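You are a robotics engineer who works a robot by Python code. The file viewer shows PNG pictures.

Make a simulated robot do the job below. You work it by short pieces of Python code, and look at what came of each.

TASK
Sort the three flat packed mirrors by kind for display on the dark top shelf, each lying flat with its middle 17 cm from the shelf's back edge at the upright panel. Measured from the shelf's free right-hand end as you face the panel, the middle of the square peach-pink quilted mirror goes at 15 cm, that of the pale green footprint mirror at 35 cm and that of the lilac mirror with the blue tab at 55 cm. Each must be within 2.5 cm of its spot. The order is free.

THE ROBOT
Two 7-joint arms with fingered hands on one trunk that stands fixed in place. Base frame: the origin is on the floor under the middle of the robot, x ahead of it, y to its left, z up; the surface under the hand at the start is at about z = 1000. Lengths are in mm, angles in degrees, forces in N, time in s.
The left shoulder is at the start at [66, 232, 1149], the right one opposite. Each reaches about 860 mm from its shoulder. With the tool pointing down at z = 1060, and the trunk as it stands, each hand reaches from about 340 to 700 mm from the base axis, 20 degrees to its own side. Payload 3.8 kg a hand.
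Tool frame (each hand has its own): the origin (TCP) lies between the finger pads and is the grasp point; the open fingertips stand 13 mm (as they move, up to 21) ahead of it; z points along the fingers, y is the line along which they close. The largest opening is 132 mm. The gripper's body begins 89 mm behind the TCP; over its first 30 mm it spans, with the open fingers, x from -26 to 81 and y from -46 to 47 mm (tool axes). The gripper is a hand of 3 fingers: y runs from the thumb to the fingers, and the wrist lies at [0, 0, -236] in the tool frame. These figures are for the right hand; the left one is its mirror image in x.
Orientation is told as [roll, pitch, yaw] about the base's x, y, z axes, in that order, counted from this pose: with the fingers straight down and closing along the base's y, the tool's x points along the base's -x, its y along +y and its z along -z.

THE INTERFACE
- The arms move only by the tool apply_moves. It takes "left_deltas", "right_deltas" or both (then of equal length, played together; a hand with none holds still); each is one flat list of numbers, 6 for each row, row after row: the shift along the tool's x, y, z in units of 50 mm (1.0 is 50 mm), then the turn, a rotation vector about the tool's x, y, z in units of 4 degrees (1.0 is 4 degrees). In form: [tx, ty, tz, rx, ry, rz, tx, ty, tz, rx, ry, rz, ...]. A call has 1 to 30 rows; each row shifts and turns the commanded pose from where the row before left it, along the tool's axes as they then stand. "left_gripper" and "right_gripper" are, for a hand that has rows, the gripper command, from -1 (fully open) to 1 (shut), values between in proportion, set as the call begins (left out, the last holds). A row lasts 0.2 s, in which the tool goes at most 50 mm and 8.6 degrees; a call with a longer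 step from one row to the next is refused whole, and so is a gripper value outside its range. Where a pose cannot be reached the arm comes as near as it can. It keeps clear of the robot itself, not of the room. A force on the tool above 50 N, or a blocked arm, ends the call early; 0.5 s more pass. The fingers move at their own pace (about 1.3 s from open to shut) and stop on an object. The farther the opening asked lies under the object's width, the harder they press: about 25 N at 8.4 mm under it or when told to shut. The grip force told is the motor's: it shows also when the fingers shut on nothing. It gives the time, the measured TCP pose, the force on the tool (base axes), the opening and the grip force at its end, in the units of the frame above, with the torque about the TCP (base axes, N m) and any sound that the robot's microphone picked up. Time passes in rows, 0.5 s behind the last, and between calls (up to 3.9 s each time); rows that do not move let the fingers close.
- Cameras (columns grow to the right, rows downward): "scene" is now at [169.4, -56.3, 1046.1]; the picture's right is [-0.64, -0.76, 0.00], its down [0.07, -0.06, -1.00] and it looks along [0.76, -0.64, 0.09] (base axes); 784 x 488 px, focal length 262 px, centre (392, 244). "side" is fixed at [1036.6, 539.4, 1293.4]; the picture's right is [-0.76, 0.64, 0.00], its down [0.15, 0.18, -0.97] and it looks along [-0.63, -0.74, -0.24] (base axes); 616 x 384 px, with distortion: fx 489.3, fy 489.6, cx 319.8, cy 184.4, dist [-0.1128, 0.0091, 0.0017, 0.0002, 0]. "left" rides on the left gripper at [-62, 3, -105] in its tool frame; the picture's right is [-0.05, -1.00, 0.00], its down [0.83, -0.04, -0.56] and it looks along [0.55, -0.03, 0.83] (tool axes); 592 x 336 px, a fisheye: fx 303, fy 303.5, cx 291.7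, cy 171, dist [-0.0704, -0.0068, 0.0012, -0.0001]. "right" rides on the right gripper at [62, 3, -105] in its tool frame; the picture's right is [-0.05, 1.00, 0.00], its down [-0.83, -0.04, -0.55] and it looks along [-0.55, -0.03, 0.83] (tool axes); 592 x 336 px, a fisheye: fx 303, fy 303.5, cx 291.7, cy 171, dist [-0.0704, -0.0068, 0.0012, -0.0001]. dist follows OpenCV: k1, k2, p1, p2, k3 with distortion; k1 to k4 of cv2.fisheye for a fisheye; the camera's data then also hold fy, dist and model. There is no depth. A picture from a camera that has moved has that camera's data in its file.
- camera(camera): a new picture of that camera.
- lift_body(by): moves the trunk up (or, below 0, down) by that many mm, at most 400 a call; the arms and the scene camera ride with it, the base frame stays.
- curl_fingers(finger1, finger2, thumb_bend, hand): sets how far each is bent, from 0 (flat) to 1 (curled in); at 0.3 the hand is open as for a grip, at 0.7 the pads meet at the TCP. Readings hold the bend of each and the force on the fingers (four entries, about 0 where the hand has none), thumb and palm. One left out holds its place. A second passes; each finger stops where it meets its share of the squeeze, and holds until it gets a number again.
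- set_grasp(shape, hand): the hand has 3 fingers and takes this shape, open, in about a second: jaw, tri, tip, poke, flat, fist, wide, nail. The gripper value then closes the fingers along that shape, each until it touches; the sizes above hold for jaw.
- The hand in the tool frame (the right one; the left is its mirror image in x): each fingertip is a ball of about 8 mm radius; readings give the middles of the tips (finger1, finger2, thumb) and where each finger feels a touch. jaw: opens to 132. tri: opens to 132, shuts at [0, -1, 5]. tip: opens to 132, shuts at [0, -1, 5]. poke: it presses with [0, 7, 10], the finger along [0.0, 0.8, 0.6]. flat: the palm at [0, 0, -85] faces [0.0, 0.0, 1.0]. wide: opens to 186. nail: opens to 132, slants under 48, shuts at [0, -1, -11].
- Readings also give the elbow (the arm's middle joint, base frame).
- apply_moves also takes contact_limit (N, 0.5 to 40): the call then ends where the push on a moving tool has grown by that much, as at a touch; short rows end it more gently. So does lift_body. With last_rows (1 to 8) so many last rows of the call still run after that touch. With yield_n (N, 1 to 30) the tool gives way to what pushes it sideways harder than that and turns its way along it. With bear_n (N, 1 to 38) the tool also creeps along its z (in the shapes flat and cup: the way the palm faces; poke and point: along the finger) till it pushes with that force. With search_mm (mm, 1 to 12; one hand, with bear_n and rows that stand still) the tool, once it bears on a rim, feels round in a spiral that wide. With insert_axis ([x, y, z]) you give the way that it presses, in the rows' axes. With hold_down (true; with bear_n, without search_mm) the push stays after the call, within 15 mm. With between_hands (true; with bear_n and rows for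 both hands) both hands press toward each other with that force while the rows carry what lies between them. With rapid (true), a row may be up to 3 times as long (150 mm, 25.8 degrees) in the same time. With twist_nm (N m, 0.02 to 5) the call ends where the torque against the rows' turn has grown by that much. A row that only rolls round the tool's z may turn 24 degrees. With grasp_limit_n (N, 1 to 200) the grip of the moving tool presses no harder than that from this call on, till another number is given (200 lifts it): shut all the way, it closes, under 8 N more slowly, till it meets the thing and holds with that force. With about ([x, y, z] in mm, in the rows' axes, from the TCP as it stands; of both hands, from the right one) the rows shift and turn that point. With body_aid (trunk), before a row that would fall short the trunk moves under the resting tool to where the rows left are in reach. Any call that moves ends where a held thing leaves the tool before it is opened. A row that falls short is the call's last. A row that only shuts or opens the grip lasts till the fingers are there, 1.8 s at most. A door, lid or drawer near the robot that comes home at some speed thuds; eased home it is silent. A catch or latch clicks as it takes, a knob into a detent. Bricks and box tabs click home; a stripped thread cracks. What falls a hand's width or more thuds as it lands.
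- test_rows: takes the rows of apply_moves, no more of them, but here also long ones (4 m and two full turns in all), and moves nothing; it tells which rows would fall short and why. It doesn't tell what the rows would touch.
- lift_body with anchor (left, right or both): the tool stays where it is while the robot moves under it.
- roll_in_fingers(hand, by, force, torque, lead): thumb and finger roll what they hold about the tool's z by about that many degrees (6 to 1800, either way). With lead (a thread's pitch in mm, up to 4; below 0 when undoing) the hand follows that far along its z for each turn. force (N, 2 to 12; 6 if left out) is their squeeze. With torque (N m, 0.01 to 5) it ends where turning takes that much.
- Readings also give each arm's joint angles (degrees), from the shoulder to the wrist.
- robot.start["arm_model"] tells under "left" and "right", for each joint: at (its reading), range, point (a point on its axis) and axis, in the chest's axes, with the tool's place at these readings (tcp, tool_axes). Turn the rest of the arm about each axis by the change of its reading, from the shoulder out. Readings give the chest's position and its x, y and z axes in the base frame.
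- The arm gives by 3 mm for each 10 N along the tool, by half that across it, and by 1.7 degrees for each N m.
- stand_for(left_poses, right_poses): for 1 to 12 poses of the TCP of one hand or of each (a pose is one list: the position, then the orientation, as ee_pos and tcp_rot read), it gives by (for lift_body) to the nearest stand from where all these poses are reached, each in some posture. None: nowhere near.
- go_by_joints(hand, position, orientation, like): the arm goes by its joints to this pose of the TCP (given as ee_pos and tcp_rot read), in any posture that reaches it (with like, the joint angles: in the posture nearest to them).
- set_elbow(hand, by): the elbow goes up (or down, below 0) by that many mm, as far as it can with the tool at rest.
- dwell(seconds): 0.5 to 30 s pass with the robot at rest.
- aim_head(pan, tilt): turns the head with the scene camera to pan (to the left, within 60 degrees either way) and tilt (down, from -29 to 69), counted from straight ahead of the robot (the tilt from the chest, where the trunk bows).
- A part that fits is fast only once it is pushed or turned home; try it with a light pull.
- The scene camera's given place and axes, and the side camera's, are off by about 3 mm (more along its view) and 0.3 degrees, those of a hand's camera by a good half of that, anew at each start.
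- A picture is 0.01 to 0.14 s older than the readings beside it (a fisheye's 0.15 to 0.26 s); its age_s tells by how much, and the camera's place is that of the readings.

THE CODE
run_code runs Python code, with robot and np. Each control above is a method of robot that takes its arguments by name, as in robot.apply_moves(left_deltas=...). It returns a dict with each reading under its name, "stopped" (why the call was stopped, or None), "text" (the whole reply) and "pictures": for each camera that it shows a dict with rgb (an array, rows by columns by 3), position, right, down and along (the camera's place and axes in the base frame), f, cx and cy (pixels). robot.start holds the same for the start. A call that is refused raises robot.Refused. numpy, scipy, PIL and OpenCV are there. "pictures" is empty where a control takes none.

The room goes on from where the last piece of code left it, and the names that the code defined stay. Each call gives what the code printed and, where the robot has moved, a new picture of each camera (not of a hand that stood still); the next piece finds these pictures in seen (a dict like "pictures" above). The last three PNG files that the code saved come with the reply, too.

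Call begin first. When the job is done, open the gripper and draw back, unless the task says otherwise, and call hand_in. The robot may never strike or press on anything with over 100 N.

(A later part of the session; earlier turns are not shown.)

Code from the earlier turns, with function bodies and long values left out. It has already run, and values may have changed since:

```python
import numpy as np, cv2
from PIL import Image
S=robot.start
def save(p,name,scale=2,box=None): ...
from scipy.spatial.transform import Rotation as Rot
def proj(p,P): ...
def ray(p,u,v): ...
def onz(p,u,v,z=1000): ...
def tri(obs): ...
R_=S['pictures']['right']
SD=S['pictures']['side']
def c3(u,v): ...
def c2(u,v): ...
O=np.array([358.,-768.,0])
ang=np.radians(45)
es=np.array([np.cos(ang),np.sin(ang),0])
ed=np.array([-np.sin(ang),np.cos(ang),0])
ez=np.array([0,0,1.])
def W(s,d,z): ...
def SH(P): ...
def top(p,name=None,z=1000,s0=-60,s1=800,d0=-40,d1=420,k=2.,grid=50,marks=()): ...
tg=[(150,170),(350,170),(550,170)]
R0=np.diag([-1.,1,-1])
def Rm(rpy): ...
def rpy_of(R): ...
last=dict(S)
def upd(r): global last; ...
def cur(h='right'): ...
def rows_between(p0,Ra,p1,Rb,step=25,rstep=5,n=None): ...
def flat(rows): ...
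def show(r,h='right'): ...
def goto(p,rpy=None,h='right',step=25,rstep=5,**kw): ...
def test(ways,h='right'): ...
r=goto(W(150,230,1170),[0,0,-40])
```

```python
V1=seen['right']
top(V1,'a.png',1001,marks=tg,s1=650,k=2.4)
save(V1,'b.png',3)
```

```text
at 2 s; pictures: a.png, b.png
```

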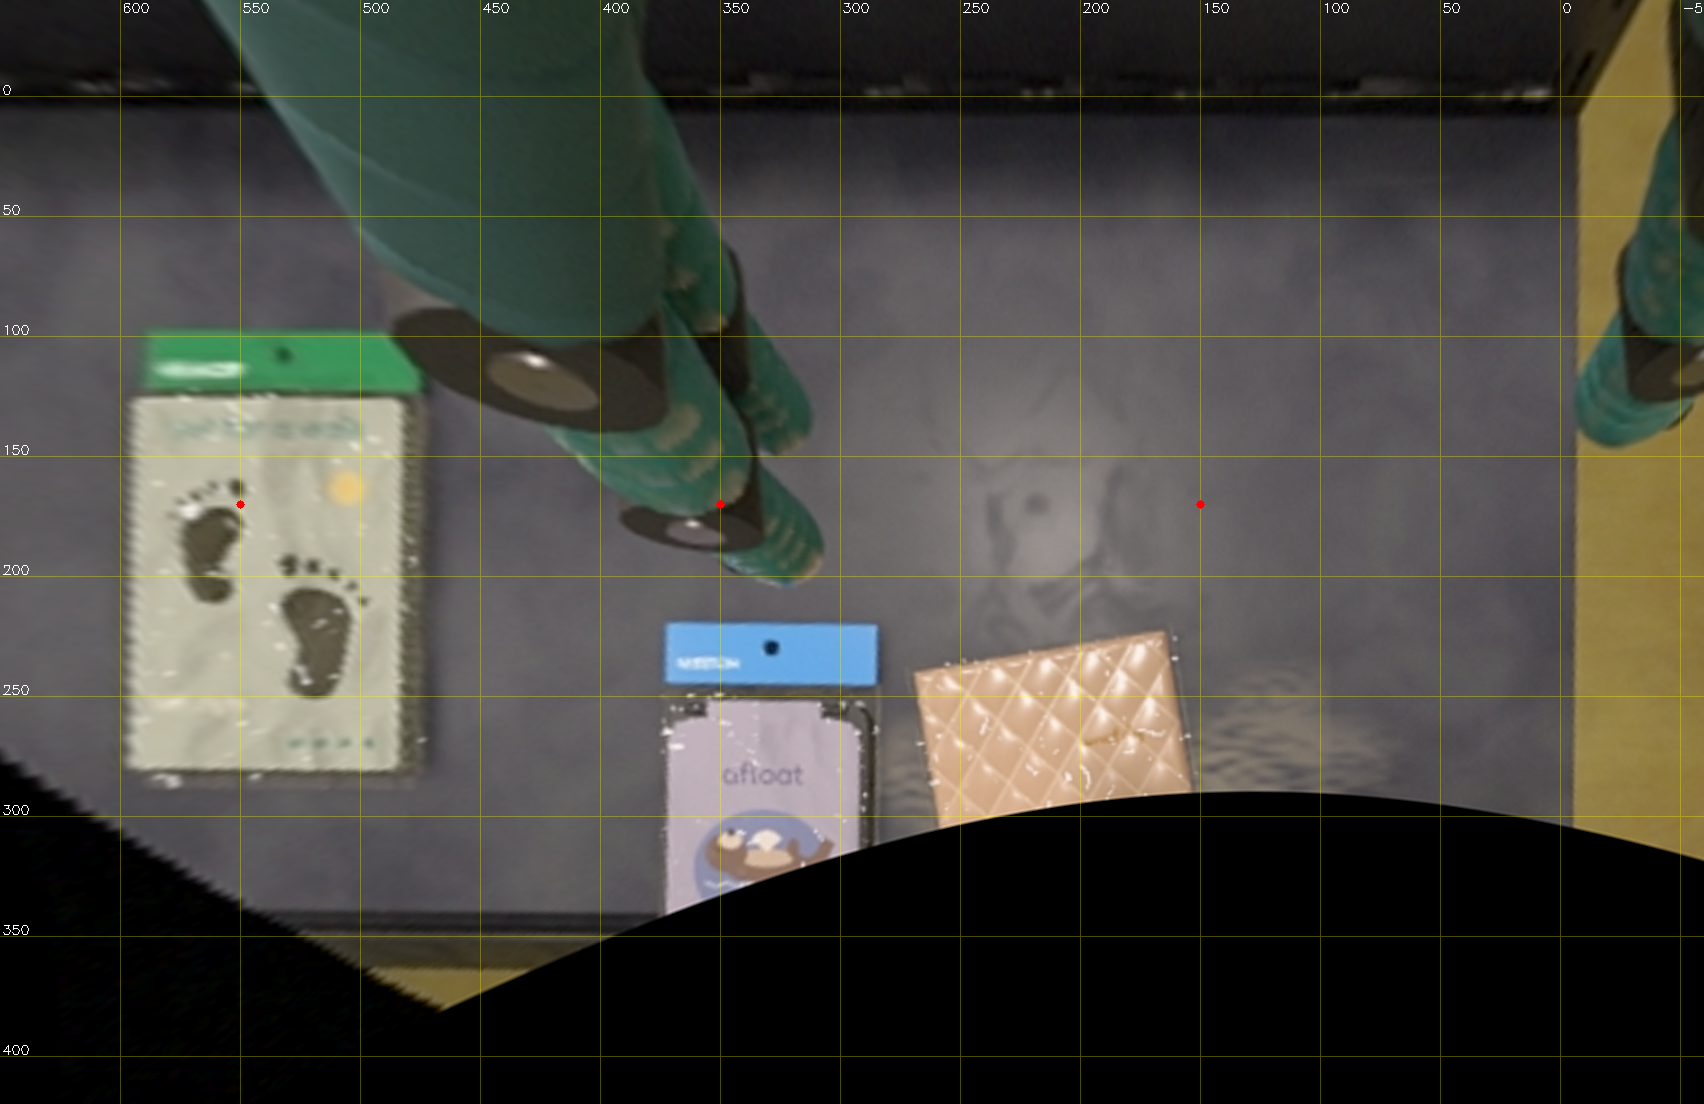

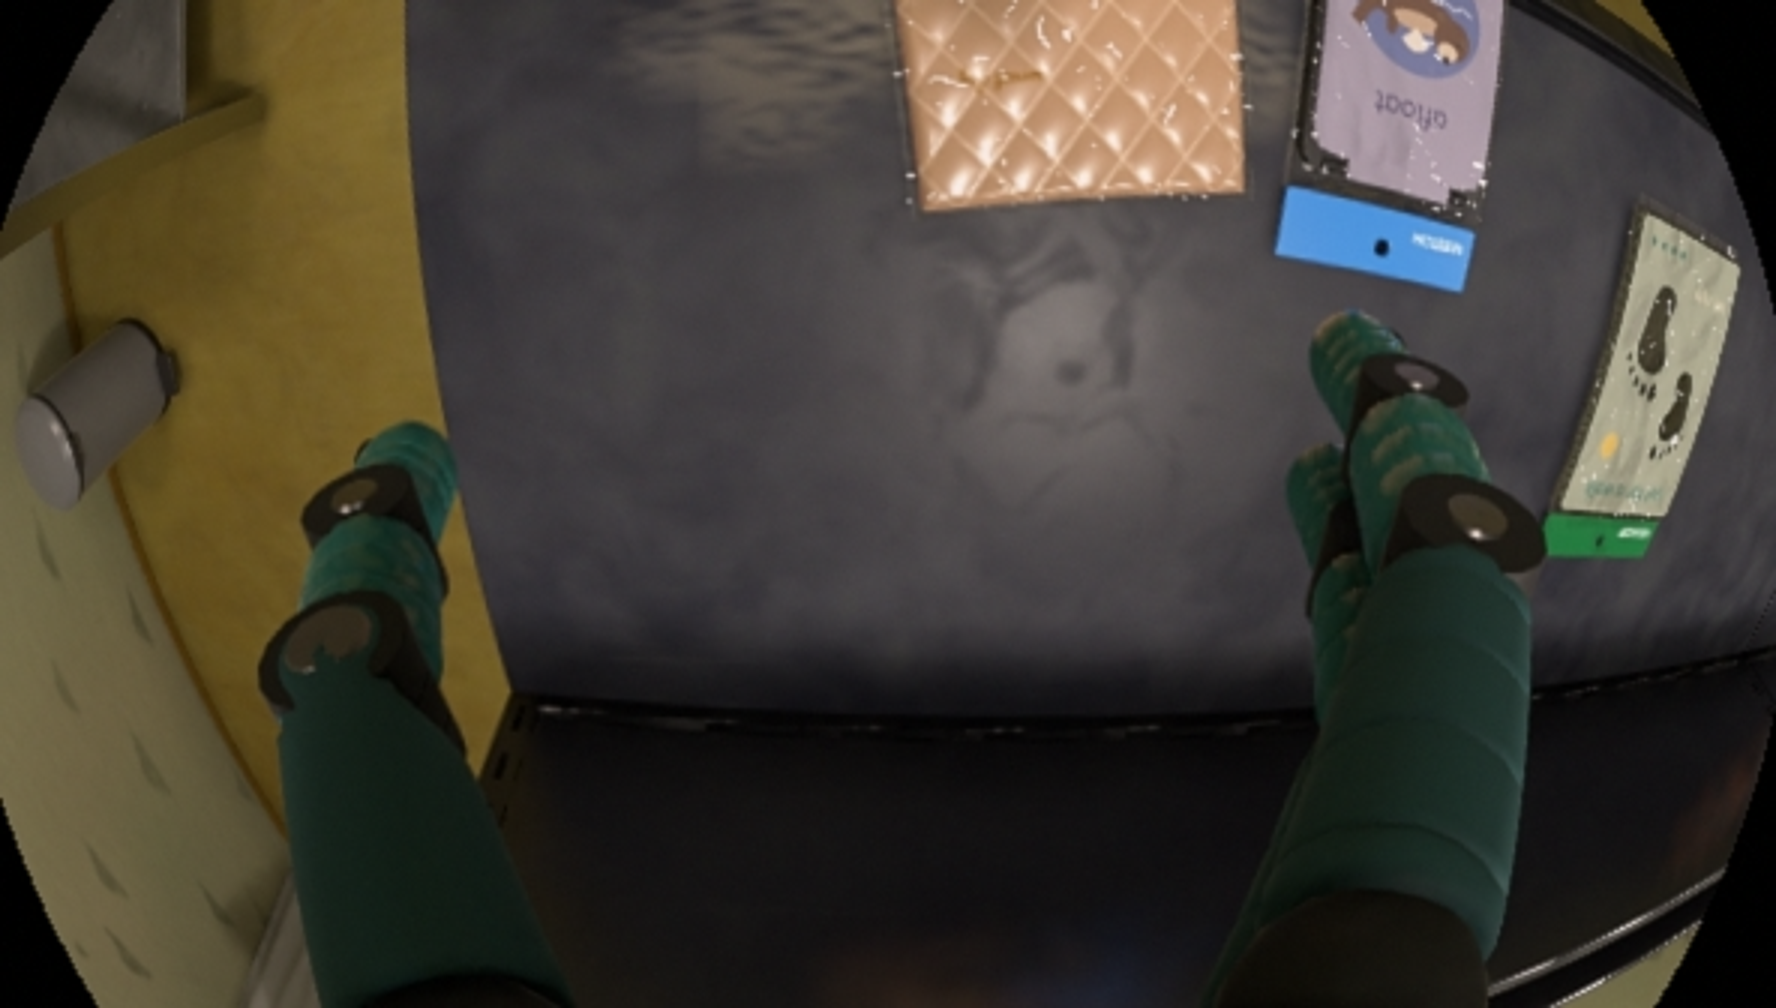

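```python
def grip(g,h='right',n=3,**kw):
    r=upd(robot.apply_moves(**{h+'_deltas':[0.]*6*n,h+'_gripper':float(g)},**kw));show(r,h);return r
r=goto(W(144,160,1060),[0,0,-45])
for g in(-0.85,-0.7,-0.55,-0.3,-0.7): grip(g)
r=goto(W(144,160,1030),[0,0,-45],step=10)
r=goto(W(144,160,1010),[0,0,-45],step=1.5,contact_limit=2)
print(r['text'])
```

```text
stop None | sdz [ 145.9  159.9 1061.8] rot [-0.2, -0.4, -44.9] F [0.9, 0.0, 0.2] M [0.0, -0.01, -0.01] w 132.0 gf 0.1
   tips [[12.1, 74.1, 5.2], [-12.3, 74.0, 5.0], [0.2, -75.4, 4.5]] ff [0.1, 0.1, 0.0, 0.0, 0.0, 0.0] q [59.7, 127.4, -42.9, 96.9, -59.2, 87.8, 133.3] elbow [47.2, -517.6, 1293.2]
stop None | sdz [ 145.9  160.3 1061.8] rot [-0.2, -0.4, -44.9] F [-0.6, -0.2, 0.4] M [0.03, -0.02, 0.0] w 120.7 gf 0.1
   tips [[12.2, 69.3, 4.9], [-11.9, 70.4, 5.2], [-0.5, -69.9, 4.5]] ff [0.0, 0.0, 0.0, 0.1, 0.0, 0.1] q [59.7, 127.5, -43.0, 97.0, -59.1, 87.7, 133.3] elbow [47.2, -517.6, 1293.2]
stop None | sdz [ 145.9  160.3 1061.9] rot [-0.2, -0.4, -44.9] F [-0.4, -0.2, -0.1] M [-0.01, -0.01, 0.0] w 109.5 gf 0.0
   tips [[12.0, 64.1, 6.4], [-11.8, 64.0, 6.0], [0.4, -65.3, 4.7]] ff [0.0, 0.0, 0.0, 0.0, 0.1, 0.0] q [59.7, 127.5, -43.0, 97.0, -59.1, 87.7, 133.3] elbow [47.2, -517.6, 1293.2]
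stop None | sdz [ 145.9  160.3 1061.9] rot [-0.2, -0.4, -44.9] F [-0.9, -0.4, 0.4] M [0.02, 0.0, 0.03] w 101.1 gf 0.0
   tips [[12.2, 59.2, 4.8], [-11.8, 59.2, 4.5], [1.0, -60.9, 3.6]] ff [0.1, 0.0, 0.0, 0.0, 0.0, 0.0] q [59.7, 127.5, -43.0, 97.0, -59.1, 87.7, 133.3] elbow [47.2, -517.6, 1293.2]
stop None | sdz [ 145.9  160.3 1061.9] rot [-0.2, -0.4, -44.9] F [0.1, 1.2, 0.1] M [-0.01, 0.01, 0.0] w 84.2 gf 0.0
   tips [[12.3, 51.3, 4.8], [-11.6, 51.9, 5.4], [-0.5, -50.2, 4.2]] ff [0.0, 0.1, 0.0, 0.0, 0.0, 0.0] q [59.7, 127.5, -43.0, 97.0, -59.1, 87.7, 133.3] elbow [47.2, -517.6, 1293.2]
stop None | sdz [ 145.9  160.3 1061.9] rot [-0.2, -0.4, -44.9] F [0.3, 0.4, 0.2] M [0.01, 0.04, 0.0] w 111.7 gf 0.0
   tips [[12.0, 64.4, 5.0], [-12.3, 63.9, 4.4], [-0.6, -64.4, 4.0]] ff [0.0, 0.1, 0.0, 0.0, 0.0, 0.1] q [59.7, 127.5, -43.0, 97.0, -59.1, 87.7, 133.3] elbow [47.2, -517.6, 1293.2]
stop None | sdz [ 144.   159.  1028.1] rot [0.0, 0.0, -45.4] F [0.2, -0.4, 0.3] M [0.04, 0.05, 0.0] w 111.7 gf 0.1
   tips [[12.0, 64.4, 5.0], [-12.3, 63.9, 4.4], [-0.6, -64.4, 4.0]] ff [0.0, 0.1, 0.0, 0.0, 0.0, 0.0] q [58.6, 127.4, -47.1, 99.3, -59.0, 82.0, 133.2] elbow [53.6, -517.9, 1290.4]
stop stopped in row 12 (right hand): the force on the tool changed by as much as was asked; the commanded pose now lies on the row's line, as far along as the tool got | sdz [ 142.4  158.8 1012.5] rot [0.1, 0.1, -44.7] F [0.7, 0.7, 0.9] M [-0.04, 0.01, 0.0] w 112.1 gf 0.1
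   tips [[12.0, 64.4, 5.0], [-12.3, 63.9, 4.4], [-0.6, -64.4, 4.0]] ff [0.1, 0.0, 0.0, 0.0, 0.4, 0.0] q [57.9, 127.4, -49.0, 100.4, -59.3, 79.2, 132.5] elbow [53.6, -517.9, 1290.4]
clock: 15.4
left_ee_pos: [304.1, -4.0, 1207.1]
left_tcp_rot: [-0.1, 0.0, 0.1]
left_contact_force: [0.2, -0.4, 0.2]
left_moment: [0.01, 0.03, 0.0]
left_width: 131.8
left_gripper_force: 0.0
left_shape: jaw
left_bend: [0.3, 0.3, 0.3]
left_finger forces: [0.1, 0.0, 0.0, 0.0, 0.0, 0.1]
left_fingertips: [[-11.8, 74.0, 5.0], [12.0, 73.1, 5.3], [0.6, -75.3, 3.8]]
left_joint angles: [140.4, 43.3, -59.2, 99.6, -50.8, 107.2, 9.3]
left_elbow: [328.1, 273.7, 1333.6]
right_ee_pos: [346.4, -555.0, 1012.5]
right_tcp_rot: [0.1, 0.1, -44.7]
right_contact_force: [0.7, 0.7, 0.9]
right_moment: [-0.04, 0.01, 0.0]
right_width: 112.1
right_gripper_force: 0.1
right_shape: jaw
right_bend: [0.36, 0.36, 0.36]
right_finger forces: [0.1, 0.0, 0.0, 0.0, 0.4, 0.0]
right_fingertips: [[12.0, 64.4, 5.0], [-12.3, 63.9, 4.4], [-0.6, -64.4, 4.0]]
right_touch: [-, -, [0.4, -64.6, 13.3]]
right_joint angles: [57.9, 127.4, -49.0, 100.4, -59.3, 79.2, 132.5]
right_elbow: [53.6, -517.9, 1290.4]
right joints allow a turn about the tool's z of: [40.0, -310.0]
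trunk travel left (down, up): [-424.0, 57.0]
chest position: [23.6, -0.3, 1126.8]
chest axes: [[0.9389, 0.0, -0.3443], [0.0, 1.0, -0.0001], [0.3443, 0.0001, 0.9389]]
head pan, tilt: [-40.1, -5.2]
stopped in row 12 (right hand): the force on the tool changed by as much as was asked; the commanded pose now lies on the row's line, as far along as the tool got
at 15 s; pictures: scene, right, side
```

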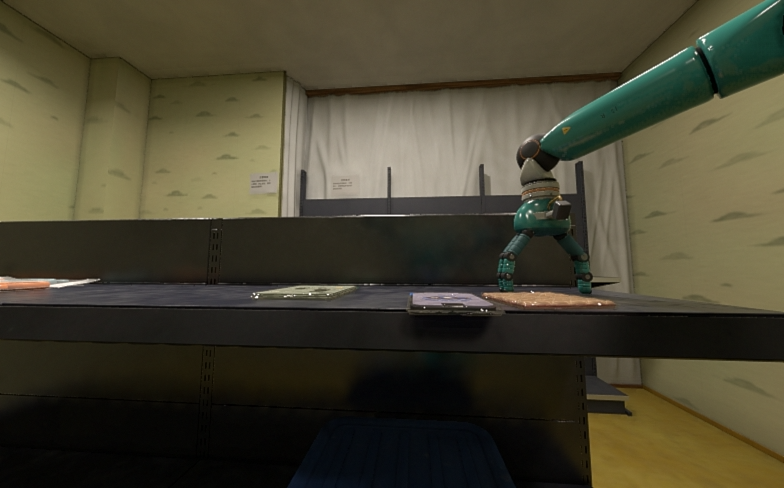

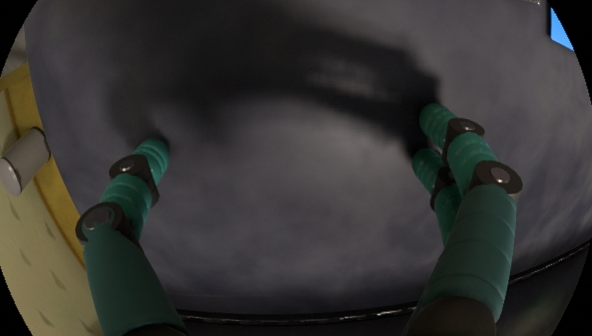

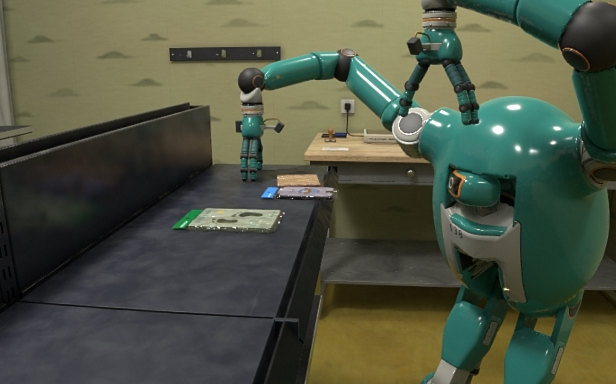

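```python
r=goto(W(144,160,1070),[0,0,-45],right_gripper=-1)
r=goto(W(195,286,1090),[0,0,54.3],rstep=7)
r=goto(W(195,286,1090),[0,0,54.3],rstep=7)
grip(-1,n=2)
V2=robot.camera(camera='right')['pictures']['right']
top(V2,'a.png',1009,s0=80,s1=420,d0=180,d1=420,k=4,grid=20)
```

```text
stop None | sdz [ 144.   163.8 1070. ] rot [-0.1, -0.1, -45.1] F [1.3, 0.8, 0.3] M [0.0, -0.01, 0.0] w 131.6 gf 0.0
   tips [[11.0, 74.1, 4.5], [-12.3, 73.8, 4.3], [0.1, -74.9, 2.7]] ff [0.1, 0.0, 0.0, 0.1, 0.0, 0.0] q [58.3, 128.5, -41.1, 96.4, -57.7, 88.8, 132.8] elbow [48.8, -514.5, 1297.7]
stop None | sdz [ 196.3  284.  1091. ] rot [-0.4, -0.1, 54.5] F [-0.8, 0.5, 0.6] M [0.02, 0.0, 0.02] w 131.6 gf 0.1
   tips [[11.0, 74.1, 4.5], [-12.3, 73.8, 4.3], [0.1, -74.9, 2.7]] ff [0.1, 0.1, 0.0, 0.0, 0.0, 0.1] q [78.3, 131.2, -41.8, 120.8, -54.4, 94.1, 57.0] elbow [11.6, -514.0, 1292.2]
stop None | sdz [ 195.1  285.5 1091.2] rot [0.1, 0.0, 53.9] F [1.2, 0.0, 0.2] M [0.0, 0.0, -0.01] w 131.6 gf 0.0
   tips [[11.0, 74.1, 4.5], [-12.3, 73.8, 4.3], [0.1, -74.9, 2.7]] ff [0.0, 0.1, 0.0, 0.0, 0.0, 0.0] q [78.3, 131.5, -42.1, 121.0, -53.9, 94.0, 57.3] elbow [10.2, -514.3, 1288.4]
stop None | sdz [ 195.1  285.6 1091.2] rot [0.1, 0.0, 53.9] F [-0.4, 0.4, 0.1] M [-0.01, -0.03, 0.0] w 131.6 gf 0.0
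   tips [[11.0, 74.1, 4.5], [-12.3, 73.8, 4.3], [0.1, -74.9, 2.7]] ff [0.0, 0.0, 0.0, 0.0, 0.0, 0.0] q [78.3, 131.5, -42.1, 121.0, -53.9, 94.0, 57.3] elbow [10.2, -514.3, 1288.4]
at 21 s; pictures: scene, right, side, a.png
```

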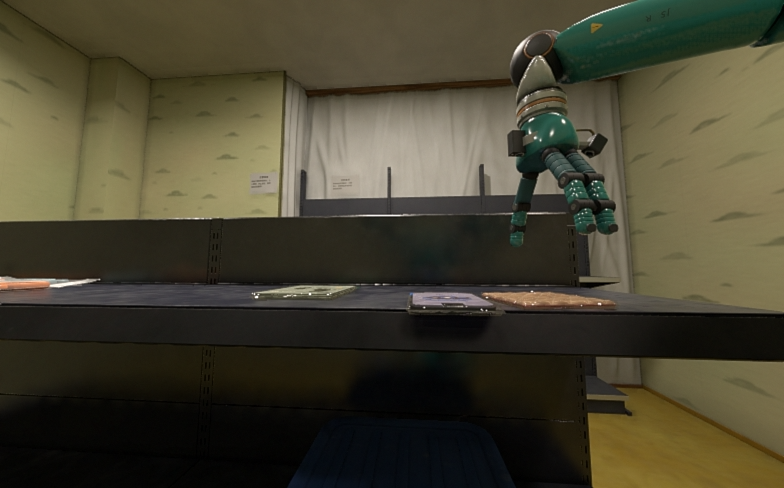

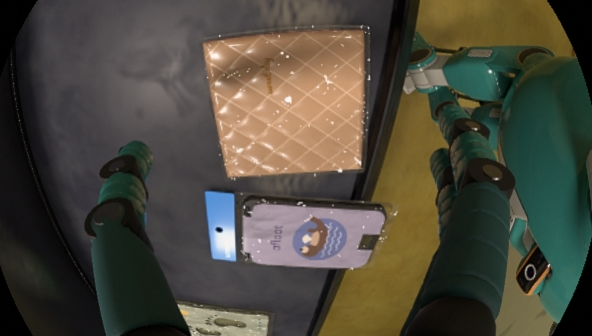

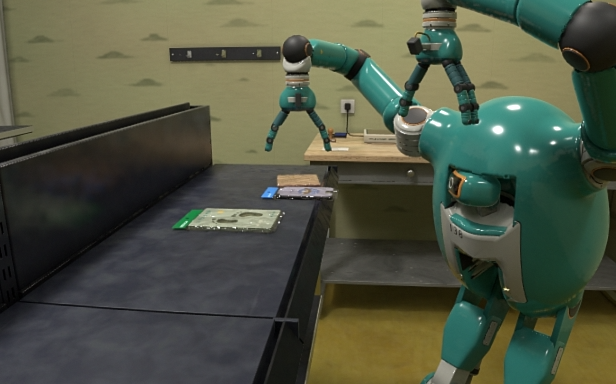

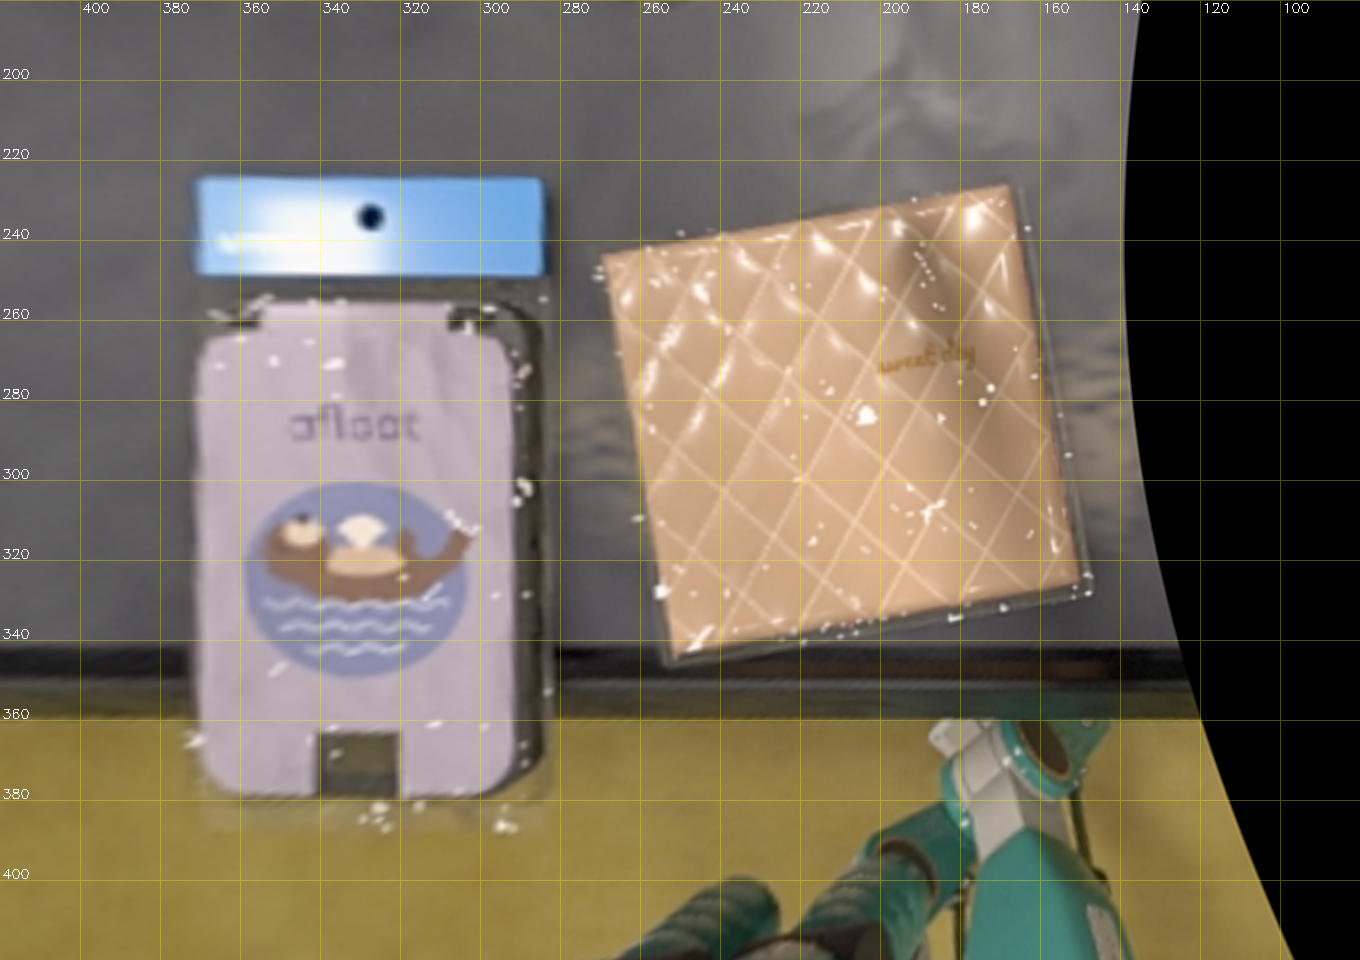

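```python
r=goto(W(209.5,285,1035),[0,0,55],step=15,right_gripper=-0.9)
r=goto(W(209.5,285,1025),[0,0,55],step=5)
r=goto(W(209.5,285,1013.3),[0,0,55],step=1.5,contact_limit=2)
print(r.get('right_touch'))
```

```text
stop None | sdz [ 210.9  283.5 1033.2] rot [0.3, 0.0, 55.0] F [0.3, 0.3, 0.3] M [0.0, -0.02, 0.02] w 123.8 gf 0.0
   tips [[12.3, 70.3, 5.7], [-11.8, 70.4, 6.1], [0.2, -71.1, 5.3]] ff [0.0, 0.1, 0.0, 0.0, 0.0, 0.0] q [76.7, 128.7, -48.6, 126.4, -59.6, 85.0, 59.8] elbow [24.2, -518.3, 1281.3]
stop None | sdz [ 206.9  286.  1024. ] rot [0.3, 0.0, 55.0] F [0.2, 0.2, 1.0] M [0.03, 0.02, -0.03] w 125.2 gf 0.0
   tips [[11.9, 70.7, 5.2], [-12.1, 69.6, 4.7], [-0.4, -72.2, 4.0]] ff [0.0, 0.0, 0.1, 0.0, 0.1, 0.0] q [76.2, 129.4, -50.1, 127.6, -60.2, 82.9, 59.5] elbow [21.0, -520.0, 1283.3]
stop stopped in row 6 (right hand): the force on the tool changed by as much as was asked; the commanded pose now lies on the row's line, as far along as the tool got | sdz [ 209.2  285.6 1020.3] rot [-0.3, 0.1, 54.9] F [0.6, -1.0, 1.2] M [-0.07, -0.08, -0.02] w 125.1 gf 0.0
   tips [[11.9, 70.7, 5.2], [-12.1, 69.6, 4.7], [-0.4, -72.2, 4.0]] ff [0.1, 0.1, 0.0, 0.1, 0.9, 0.1] q [76.0, 129.7, -50.4, 128.4, -60.9, 81.8, 59.8] elbow [24.4, -518.9, 1285.2]
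[None, None, [0.3, -72.4, 12.0]]
at 25 s; pictures: scene, right, side
```

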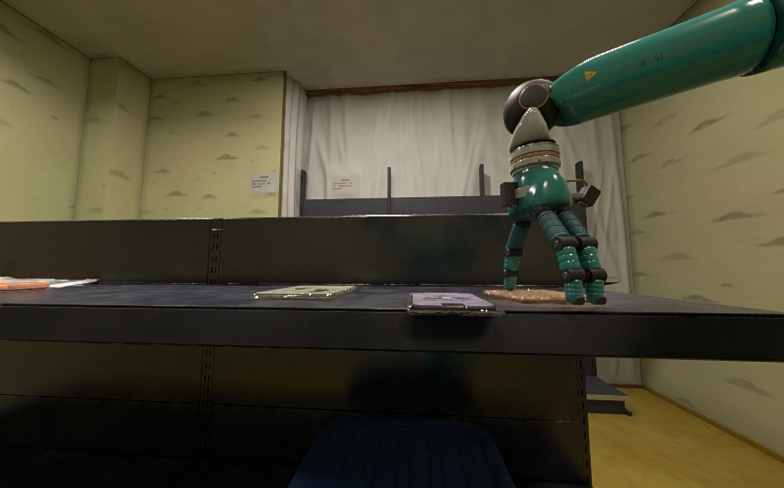

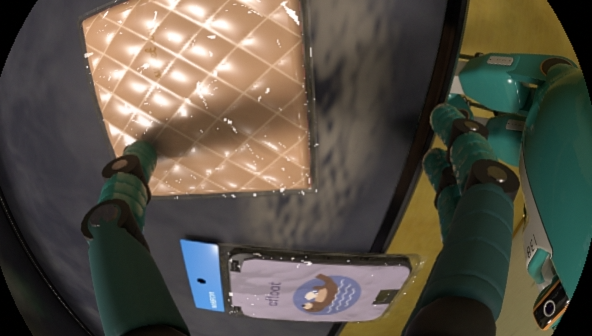

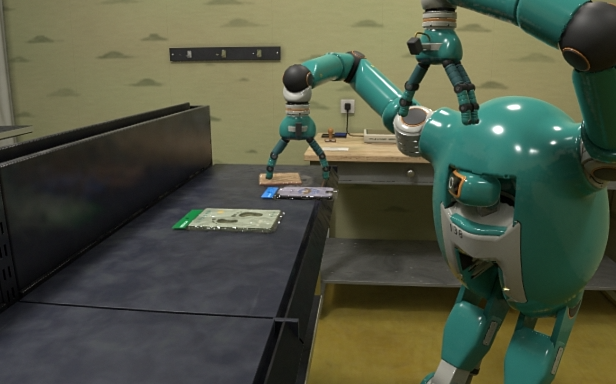

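```python
V3=seen['right']
print(r['text'])
r=goto(W(209.5,285,1045),[0,0,55],step=8)
r=goto(W(190,260,1090),[0,0,55],step=15)
grip(-1,n=2)
V4=robot.camera(camera='right')['pictures']['right']
top(V3,'a.png',1008,s0=80,s1=420,d0=150,d1=420,k=3.5,grid=20)
top(V4,'b.png',1008,s0=80,s1=420,d0=150,d1=420,k=3.5,grid=20)
```

```text
clock: 24.8
left_ee_pos: [304.0, -4.0, 1207.2]
left_tcp_rot: [-0.1, 0.0, 0.1]
left_contact_force: [-0.1, -0.8, 0.4]
left_moment: [0.01, 0.01, -0.03]
left_width: 131.8
left_gripper_force: 0.0
left_shape: jaw
left_bend: [0.3, 0.3, 0.3]
left_finger forces: [0.1, 0.0, 0.0, 0.0, 0.1, 0.1]
left_fingertips: [[-11.8, 74.0, 5.0], [12.0, 73.1, 5.3], [0.6, -75.3, 3.8]]
left_joint angles: [140.4, 43.3, -59.2, 99.6, -50.8, 107.1, 9.3]
left_elbow: [328.1, 273.7, 1333.6]
right_ee_pos: [304.0, -418.1, 1020.3]
right_tcp_rot: [-0.3, 0.1, 54.9]
right_contact_force: [0.6, -1.0, 1.2]
right_moment: [-0.07, -0.08, -0.02]
right_width: 125.1
right_gripper_force: 0.0
right_shape: jaw
right_bend: [0.32, 0.32, 0.32]
right_finger forces: [0.1, 0.1, 0.0, 0.1, 0.9, 0.1]
right_fingertips: [[11.9, 70.7, 5.2], [-12.1, 69.6, 4.7], [-0.4, -72.2, 4.0]]
right_touch: [-, -, [0.3, -72.4, 12.0]]
right_joint angles: [76.0, 129.7, -50.4, 128.4, -60.9, 81.8, 59.8]
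right_elbow: [24.4, -518.9, 1285.2]
right joints allow a turn about the tool's z of: [120.0, -230.0]
trunk travel left (down, up): [-425.0, 57.0]
chest position: [23.5, -0.3, 1126.9]
chest axes: [[0.939, 0.0, -0.3439], [0.0, 1.0, -0.0001], [0.3439, 0.0001, 0.939]]
head pan, tilt: [-40.1, -5.2]
stopped in row 6 (right hand): the force on the tool changed by as much as was asked; the commanded pose now lies on the row's line, as far along as the tool got
stop None | sdz [ 209.4  284.7 1047. ] rot [0.3, -0.2, 55.0] F [-0.5, -0.6, -0.1] M [-0.01, -0.02, -0.04] w 125.3 gf 0.1
   tips [[11.9, 70.7, 5.2], [-12.1, 69.6, 4.7], [-0.4, -72.2, 4.0]] ff [0.0, 0.0, 0.1, 0.0, 0.1, 0.0] q [76.9, 129.3, -46.6, 125.5, -58.0, 86.9, 59.3] elbow [25.5, -519.1, 1282.8]
stop None | sdz [ 187.   260.9 1089.5] rot [-0.2, 0.2, 55.1] F [0.5, -0.2, -0.3] M [0.02, -0.01, 0.03] w 125.3 gf 0.0
   tips [[11.9, 70.7, 5.2], [-12.1, 69.6, 4.7], [-0.4, -72.2, 4.0]] ff [0.1, 0.1, 0.0, 0.1, 0.1, 0.1] q [77.5, 130.2, -43.5, 116.9, -56.3, 94.5, 52.9] elbow [15.2, -515.9, 1289.1]
stop None | sdz [ 187.1  261.1 1089.3] rot [-0.2, 0.4, 54.9] F [-0.2, 0.3, -0.3] M [-0.01, 0.01, 0.03] w 132.0 gf 0.1
   tips [[12.3, 74.3, 4.5], [-12.0, 74.1, 4.6], [0.0, -74.9, 4.4]] ff [0.1, 0.0, 0.0, 0.0, 0.0, 0.0] q [77.4, 130.2, -43.5, 116.9, -56.4, 94.5, 53.0] elbow [15.8, -514.0, 1290.1]
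at 28 s; pictures: scene, right, side, a.png, b.png
```

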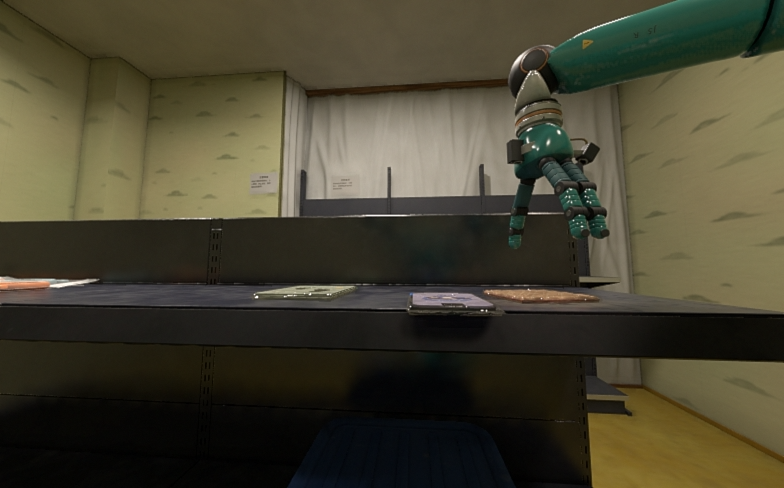

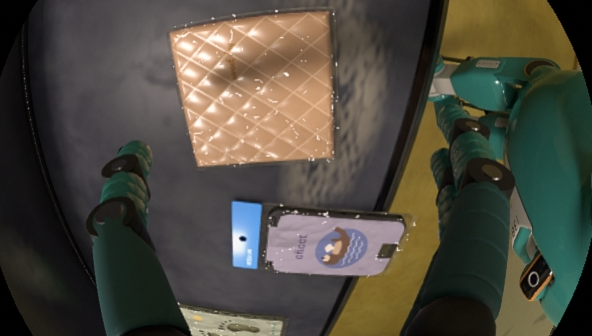

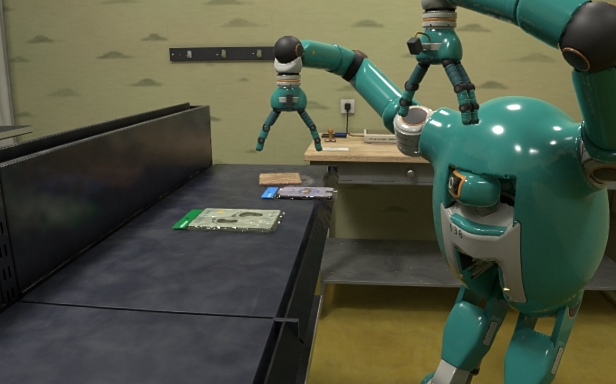

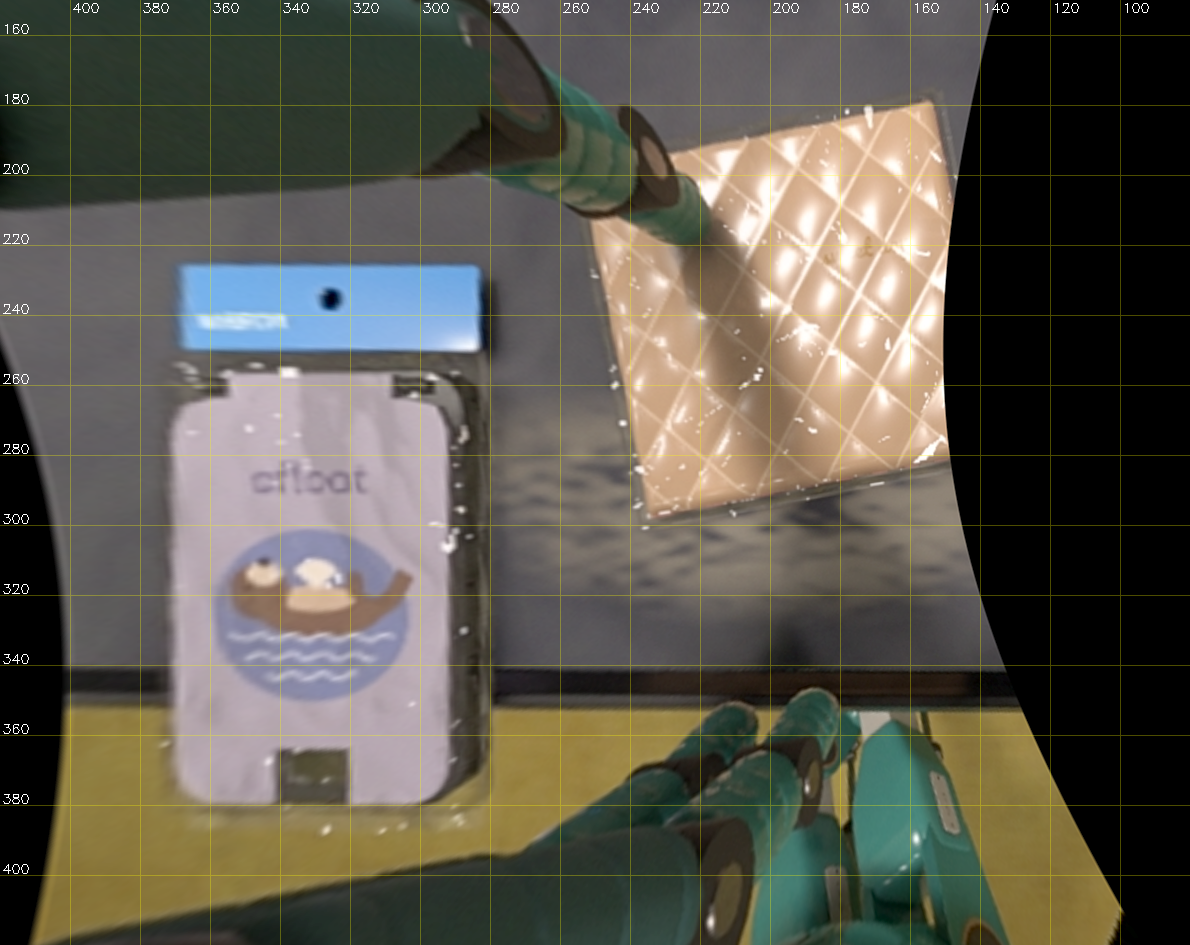

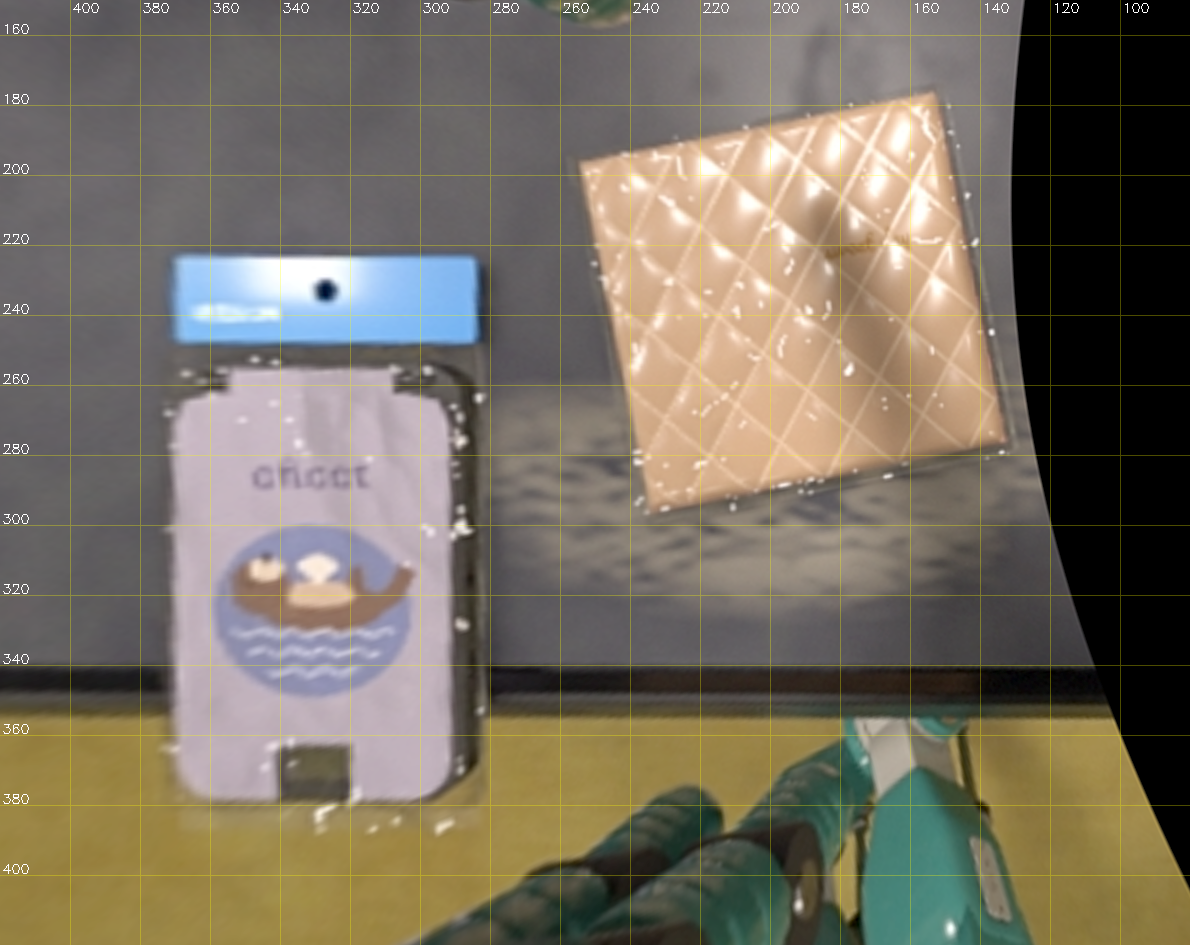

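```python
def pic(): 
    upd(robot.dwell(seconds=0.5))
    return robot.camera(camera='right')['pictures']['right']
r=goto(W(193.7,236.2,1032),[0,0,56],step=12)
V=pic()
top(V,'a.png',1008,s0=80,s1=420,d0=120,d1=400,k=3.5,grid=20,marks=[SH(cur()[0])[:2]])
```

```text
stop None | sdz [ 195.7  234.3 1030.2] rot [-0.1, -0.1, 56.0] F [0.0, 0.7, 1.2] M [0.05, 0.0, 0.01] w 132.0 gf 0.2
   tips [[12.3, 74.3, 4.5], [-12.0, 74.1, 4.6], [0.0, -74.9, 4.4]] ff [0.1, 0.0, 0.0, 0.1, 0.1, 0.0] q [73.4, 126.9, -50.0, 117.1, -61.8, 85.1, 50.6] elbow [37.4, -523.4, 1281.4]
at 30 s; pictures: scene, right, side, a.png
```

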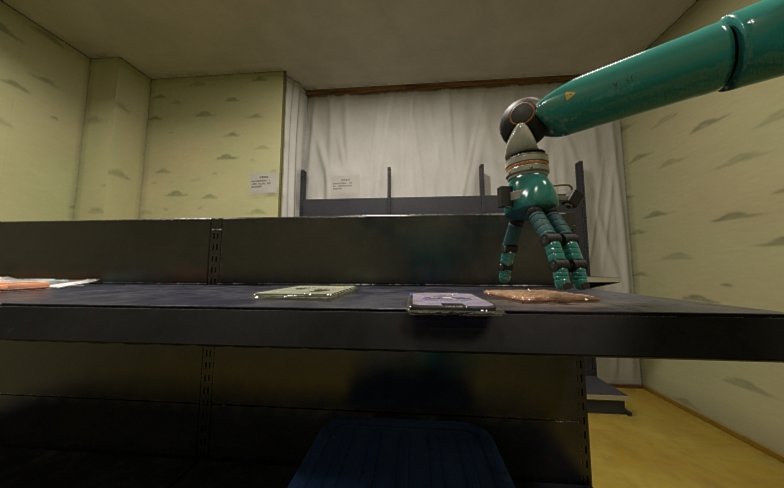

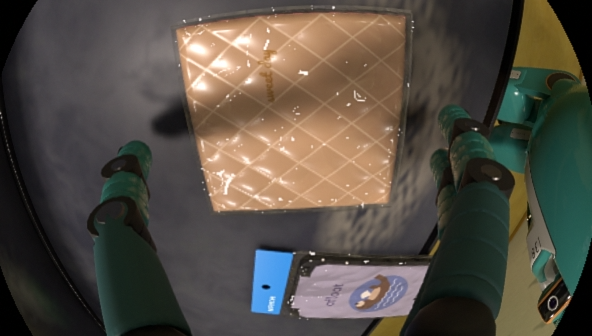

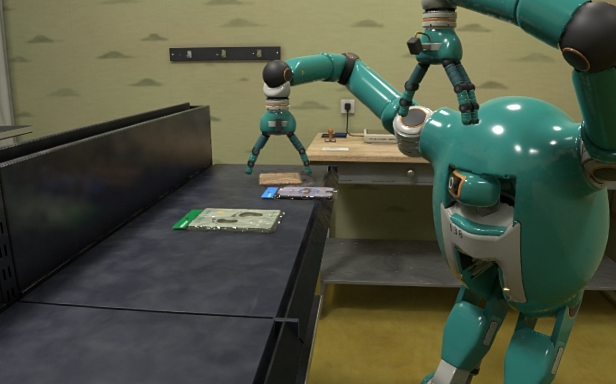

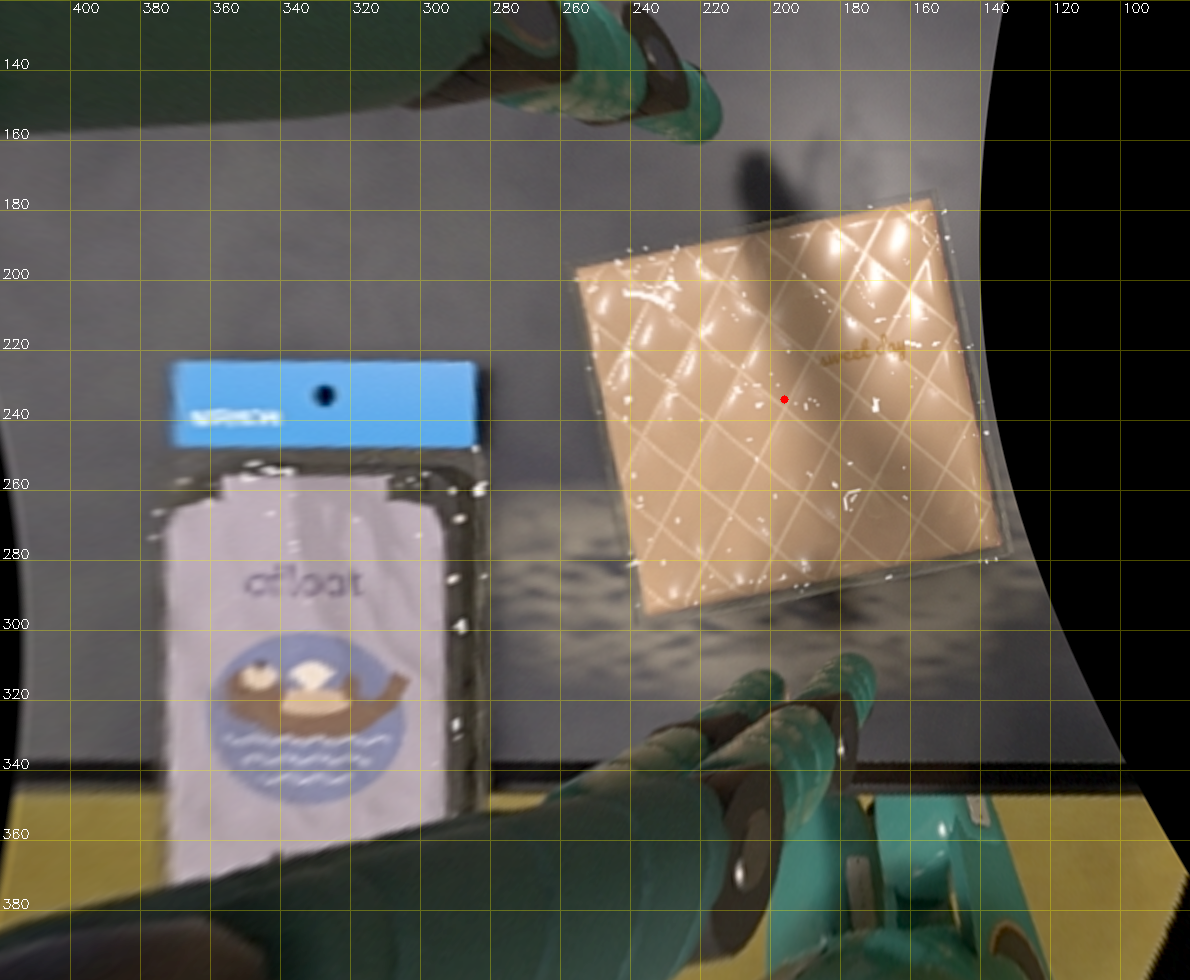

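```python
r=goto(W(194.5,236,1011.5),[0,0,56],step=1.5,contact_limit=2)
print(r.get('right_touch'))
if SH(cur()[0])[2]<1014.5:
    p,_=cur()
    r=goto(p+[0,0,0.4],[0,0,56])
    r=grip(-0.4,n=6,grasp_limit_n=6)
    print(r.get('right_touch'))
```

```text
stop None | sdz [ 196.2  238.4 1014.1] rot [0.3, 0.0, 56.2] F [0.0, -0.7, 0.8] M [0.01, 0.01, 0.03] w 132.0 gf 0.1
   tips [[12.3, 74.3, 4.5], [-12.0, 74.1, 4.6], [0.0, -74.9, 4.4]] ff [0.1, 0.1, 0.0, 0.1, 0.1, 0.1] q [72.4, 127.2, -52.1, 118.9, -62.6, 81.8, 50.4] elbow [38.0, -523.3, 1277.6]
None
stop None | sdz [ 195.6  237.9 1012.8] rot [0.2, 0.0, 56.2] F [-0.4, -0.2, 0.1] M [0.0, -0.02, -0.01] w 132.0 gf 0.1
   tips [[12.3, 74.3, 4.5], [-12.0, 74.1, 4.6], [0.0, -74.9, 4.4]] ff [0.2, 0.1, 0.0, 0.1, 0.4, 0.1] q [72.3, 127.2, -52.2, 119.0, -62.7, 81.6, 50.4] elbow [38.0, -523.3, 1277.6]
stop None | sdz [ 195.6  238.4 1013.2] rot [0.4, -0.1, 56.0] F [-0.7, 0.5, 1.2] M [0.07, 0.11, 0.0] w 99.6 gf 5.5
   tips [[12.7, 57.5, 5.6], [-11.7, 57.2, 5.0], [0.1, -61.7, 3.8]] ff [3.8, 3.8, 0.0, 0.0, 5.7, 0.0] q [72.3, 127.2, -52.1, 118.8, -62.5, 81.8, 50.7] elbow [39.7, -524.2, 1279.4]
[[12.1, 52.9, 7.8], [-11.0, 52.8, 7.5], [0.3, -56.2, 4.3]]
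at 35 s; pictures: scene, right, side
```

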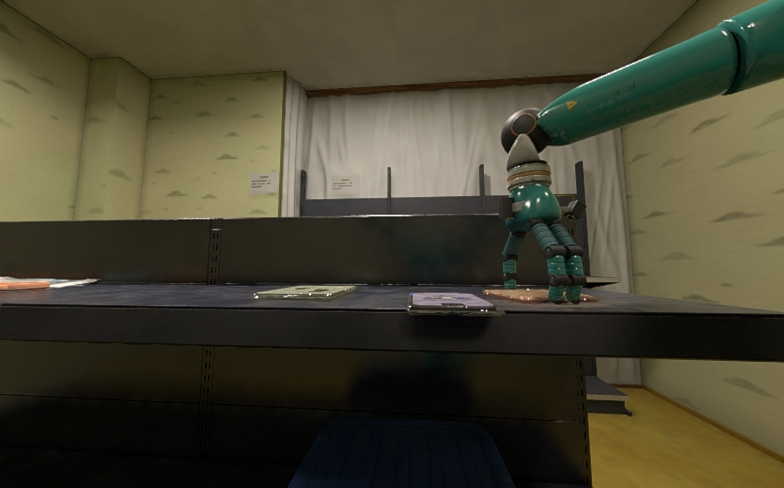

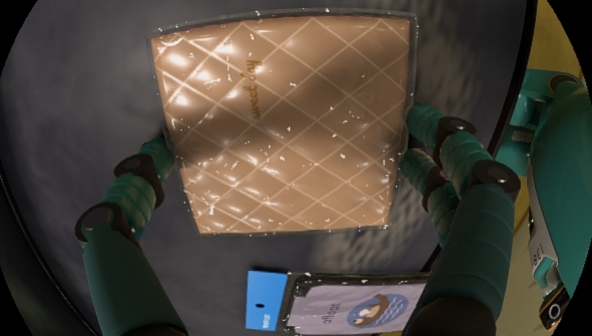

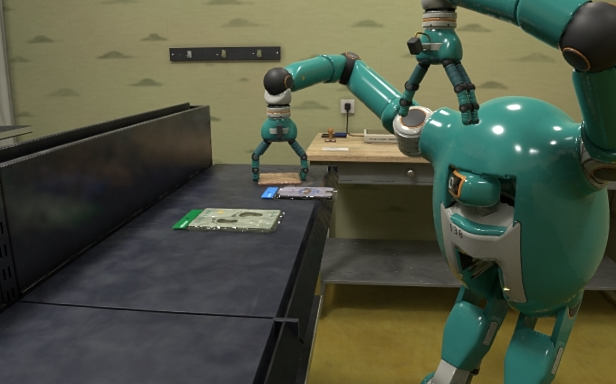

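```python
p,_=cur()
r=goto(p+[0,0,7],[0,0,56],step=1.5)
print(r.get('right_touch'))
V=pic();show(last)
sc=robot.camera(camera='scene')['pictures']['scene']
save(sc,'a.png',6,box=(440,240,660,330))
```

```text
stop None | sdz [ 193.8  238.5 1019.7] rot [-0.2, 0.0, 56.0] F [0.8, 0.2, -0.8] M [-0.03, 0.0, 0.03] w 98.5 gf 5.6
   tips [[12.2, 56.5, 5.3], [-11.5, 55.5, 3.9], [-0.2, -63.3, 3.7]] ff [2.9, 3.0, 0.0, 0.0, 5.8, 0.1] q [74.6, 127.7, -52.9, 119.1, -62.7, 82.9, 50.9] elbow [28.4, -522.4, 1282.4]
[[11.2, 50.3, 4.8], [-12.1, 49.6, 5.2], [-0.3, -55.9, 4.5]]
stop None | sdz [ 193.8  238.4 1019.6] rot [-0.2, 0.0, 56.0] F [0.4, 0.3, -1.2] M [0.03, 0.0, -0.05] w 98.5 gf 5.9
   tips [[12.2, 56.5, 5.3], [-11.5, 55.5, 3.9], [-0.2, -63.3, 3.7]] ff [2.9, 3.0, 0.1, 0.0, 5.8, 0.0] q [74.6, 127.6, -52.9, 119.1, -62.7, 82.9, 50.9] elbow [34.0, -521.7, 1277.6]
at 37 s; pictures: scene, right, side, a.png
```

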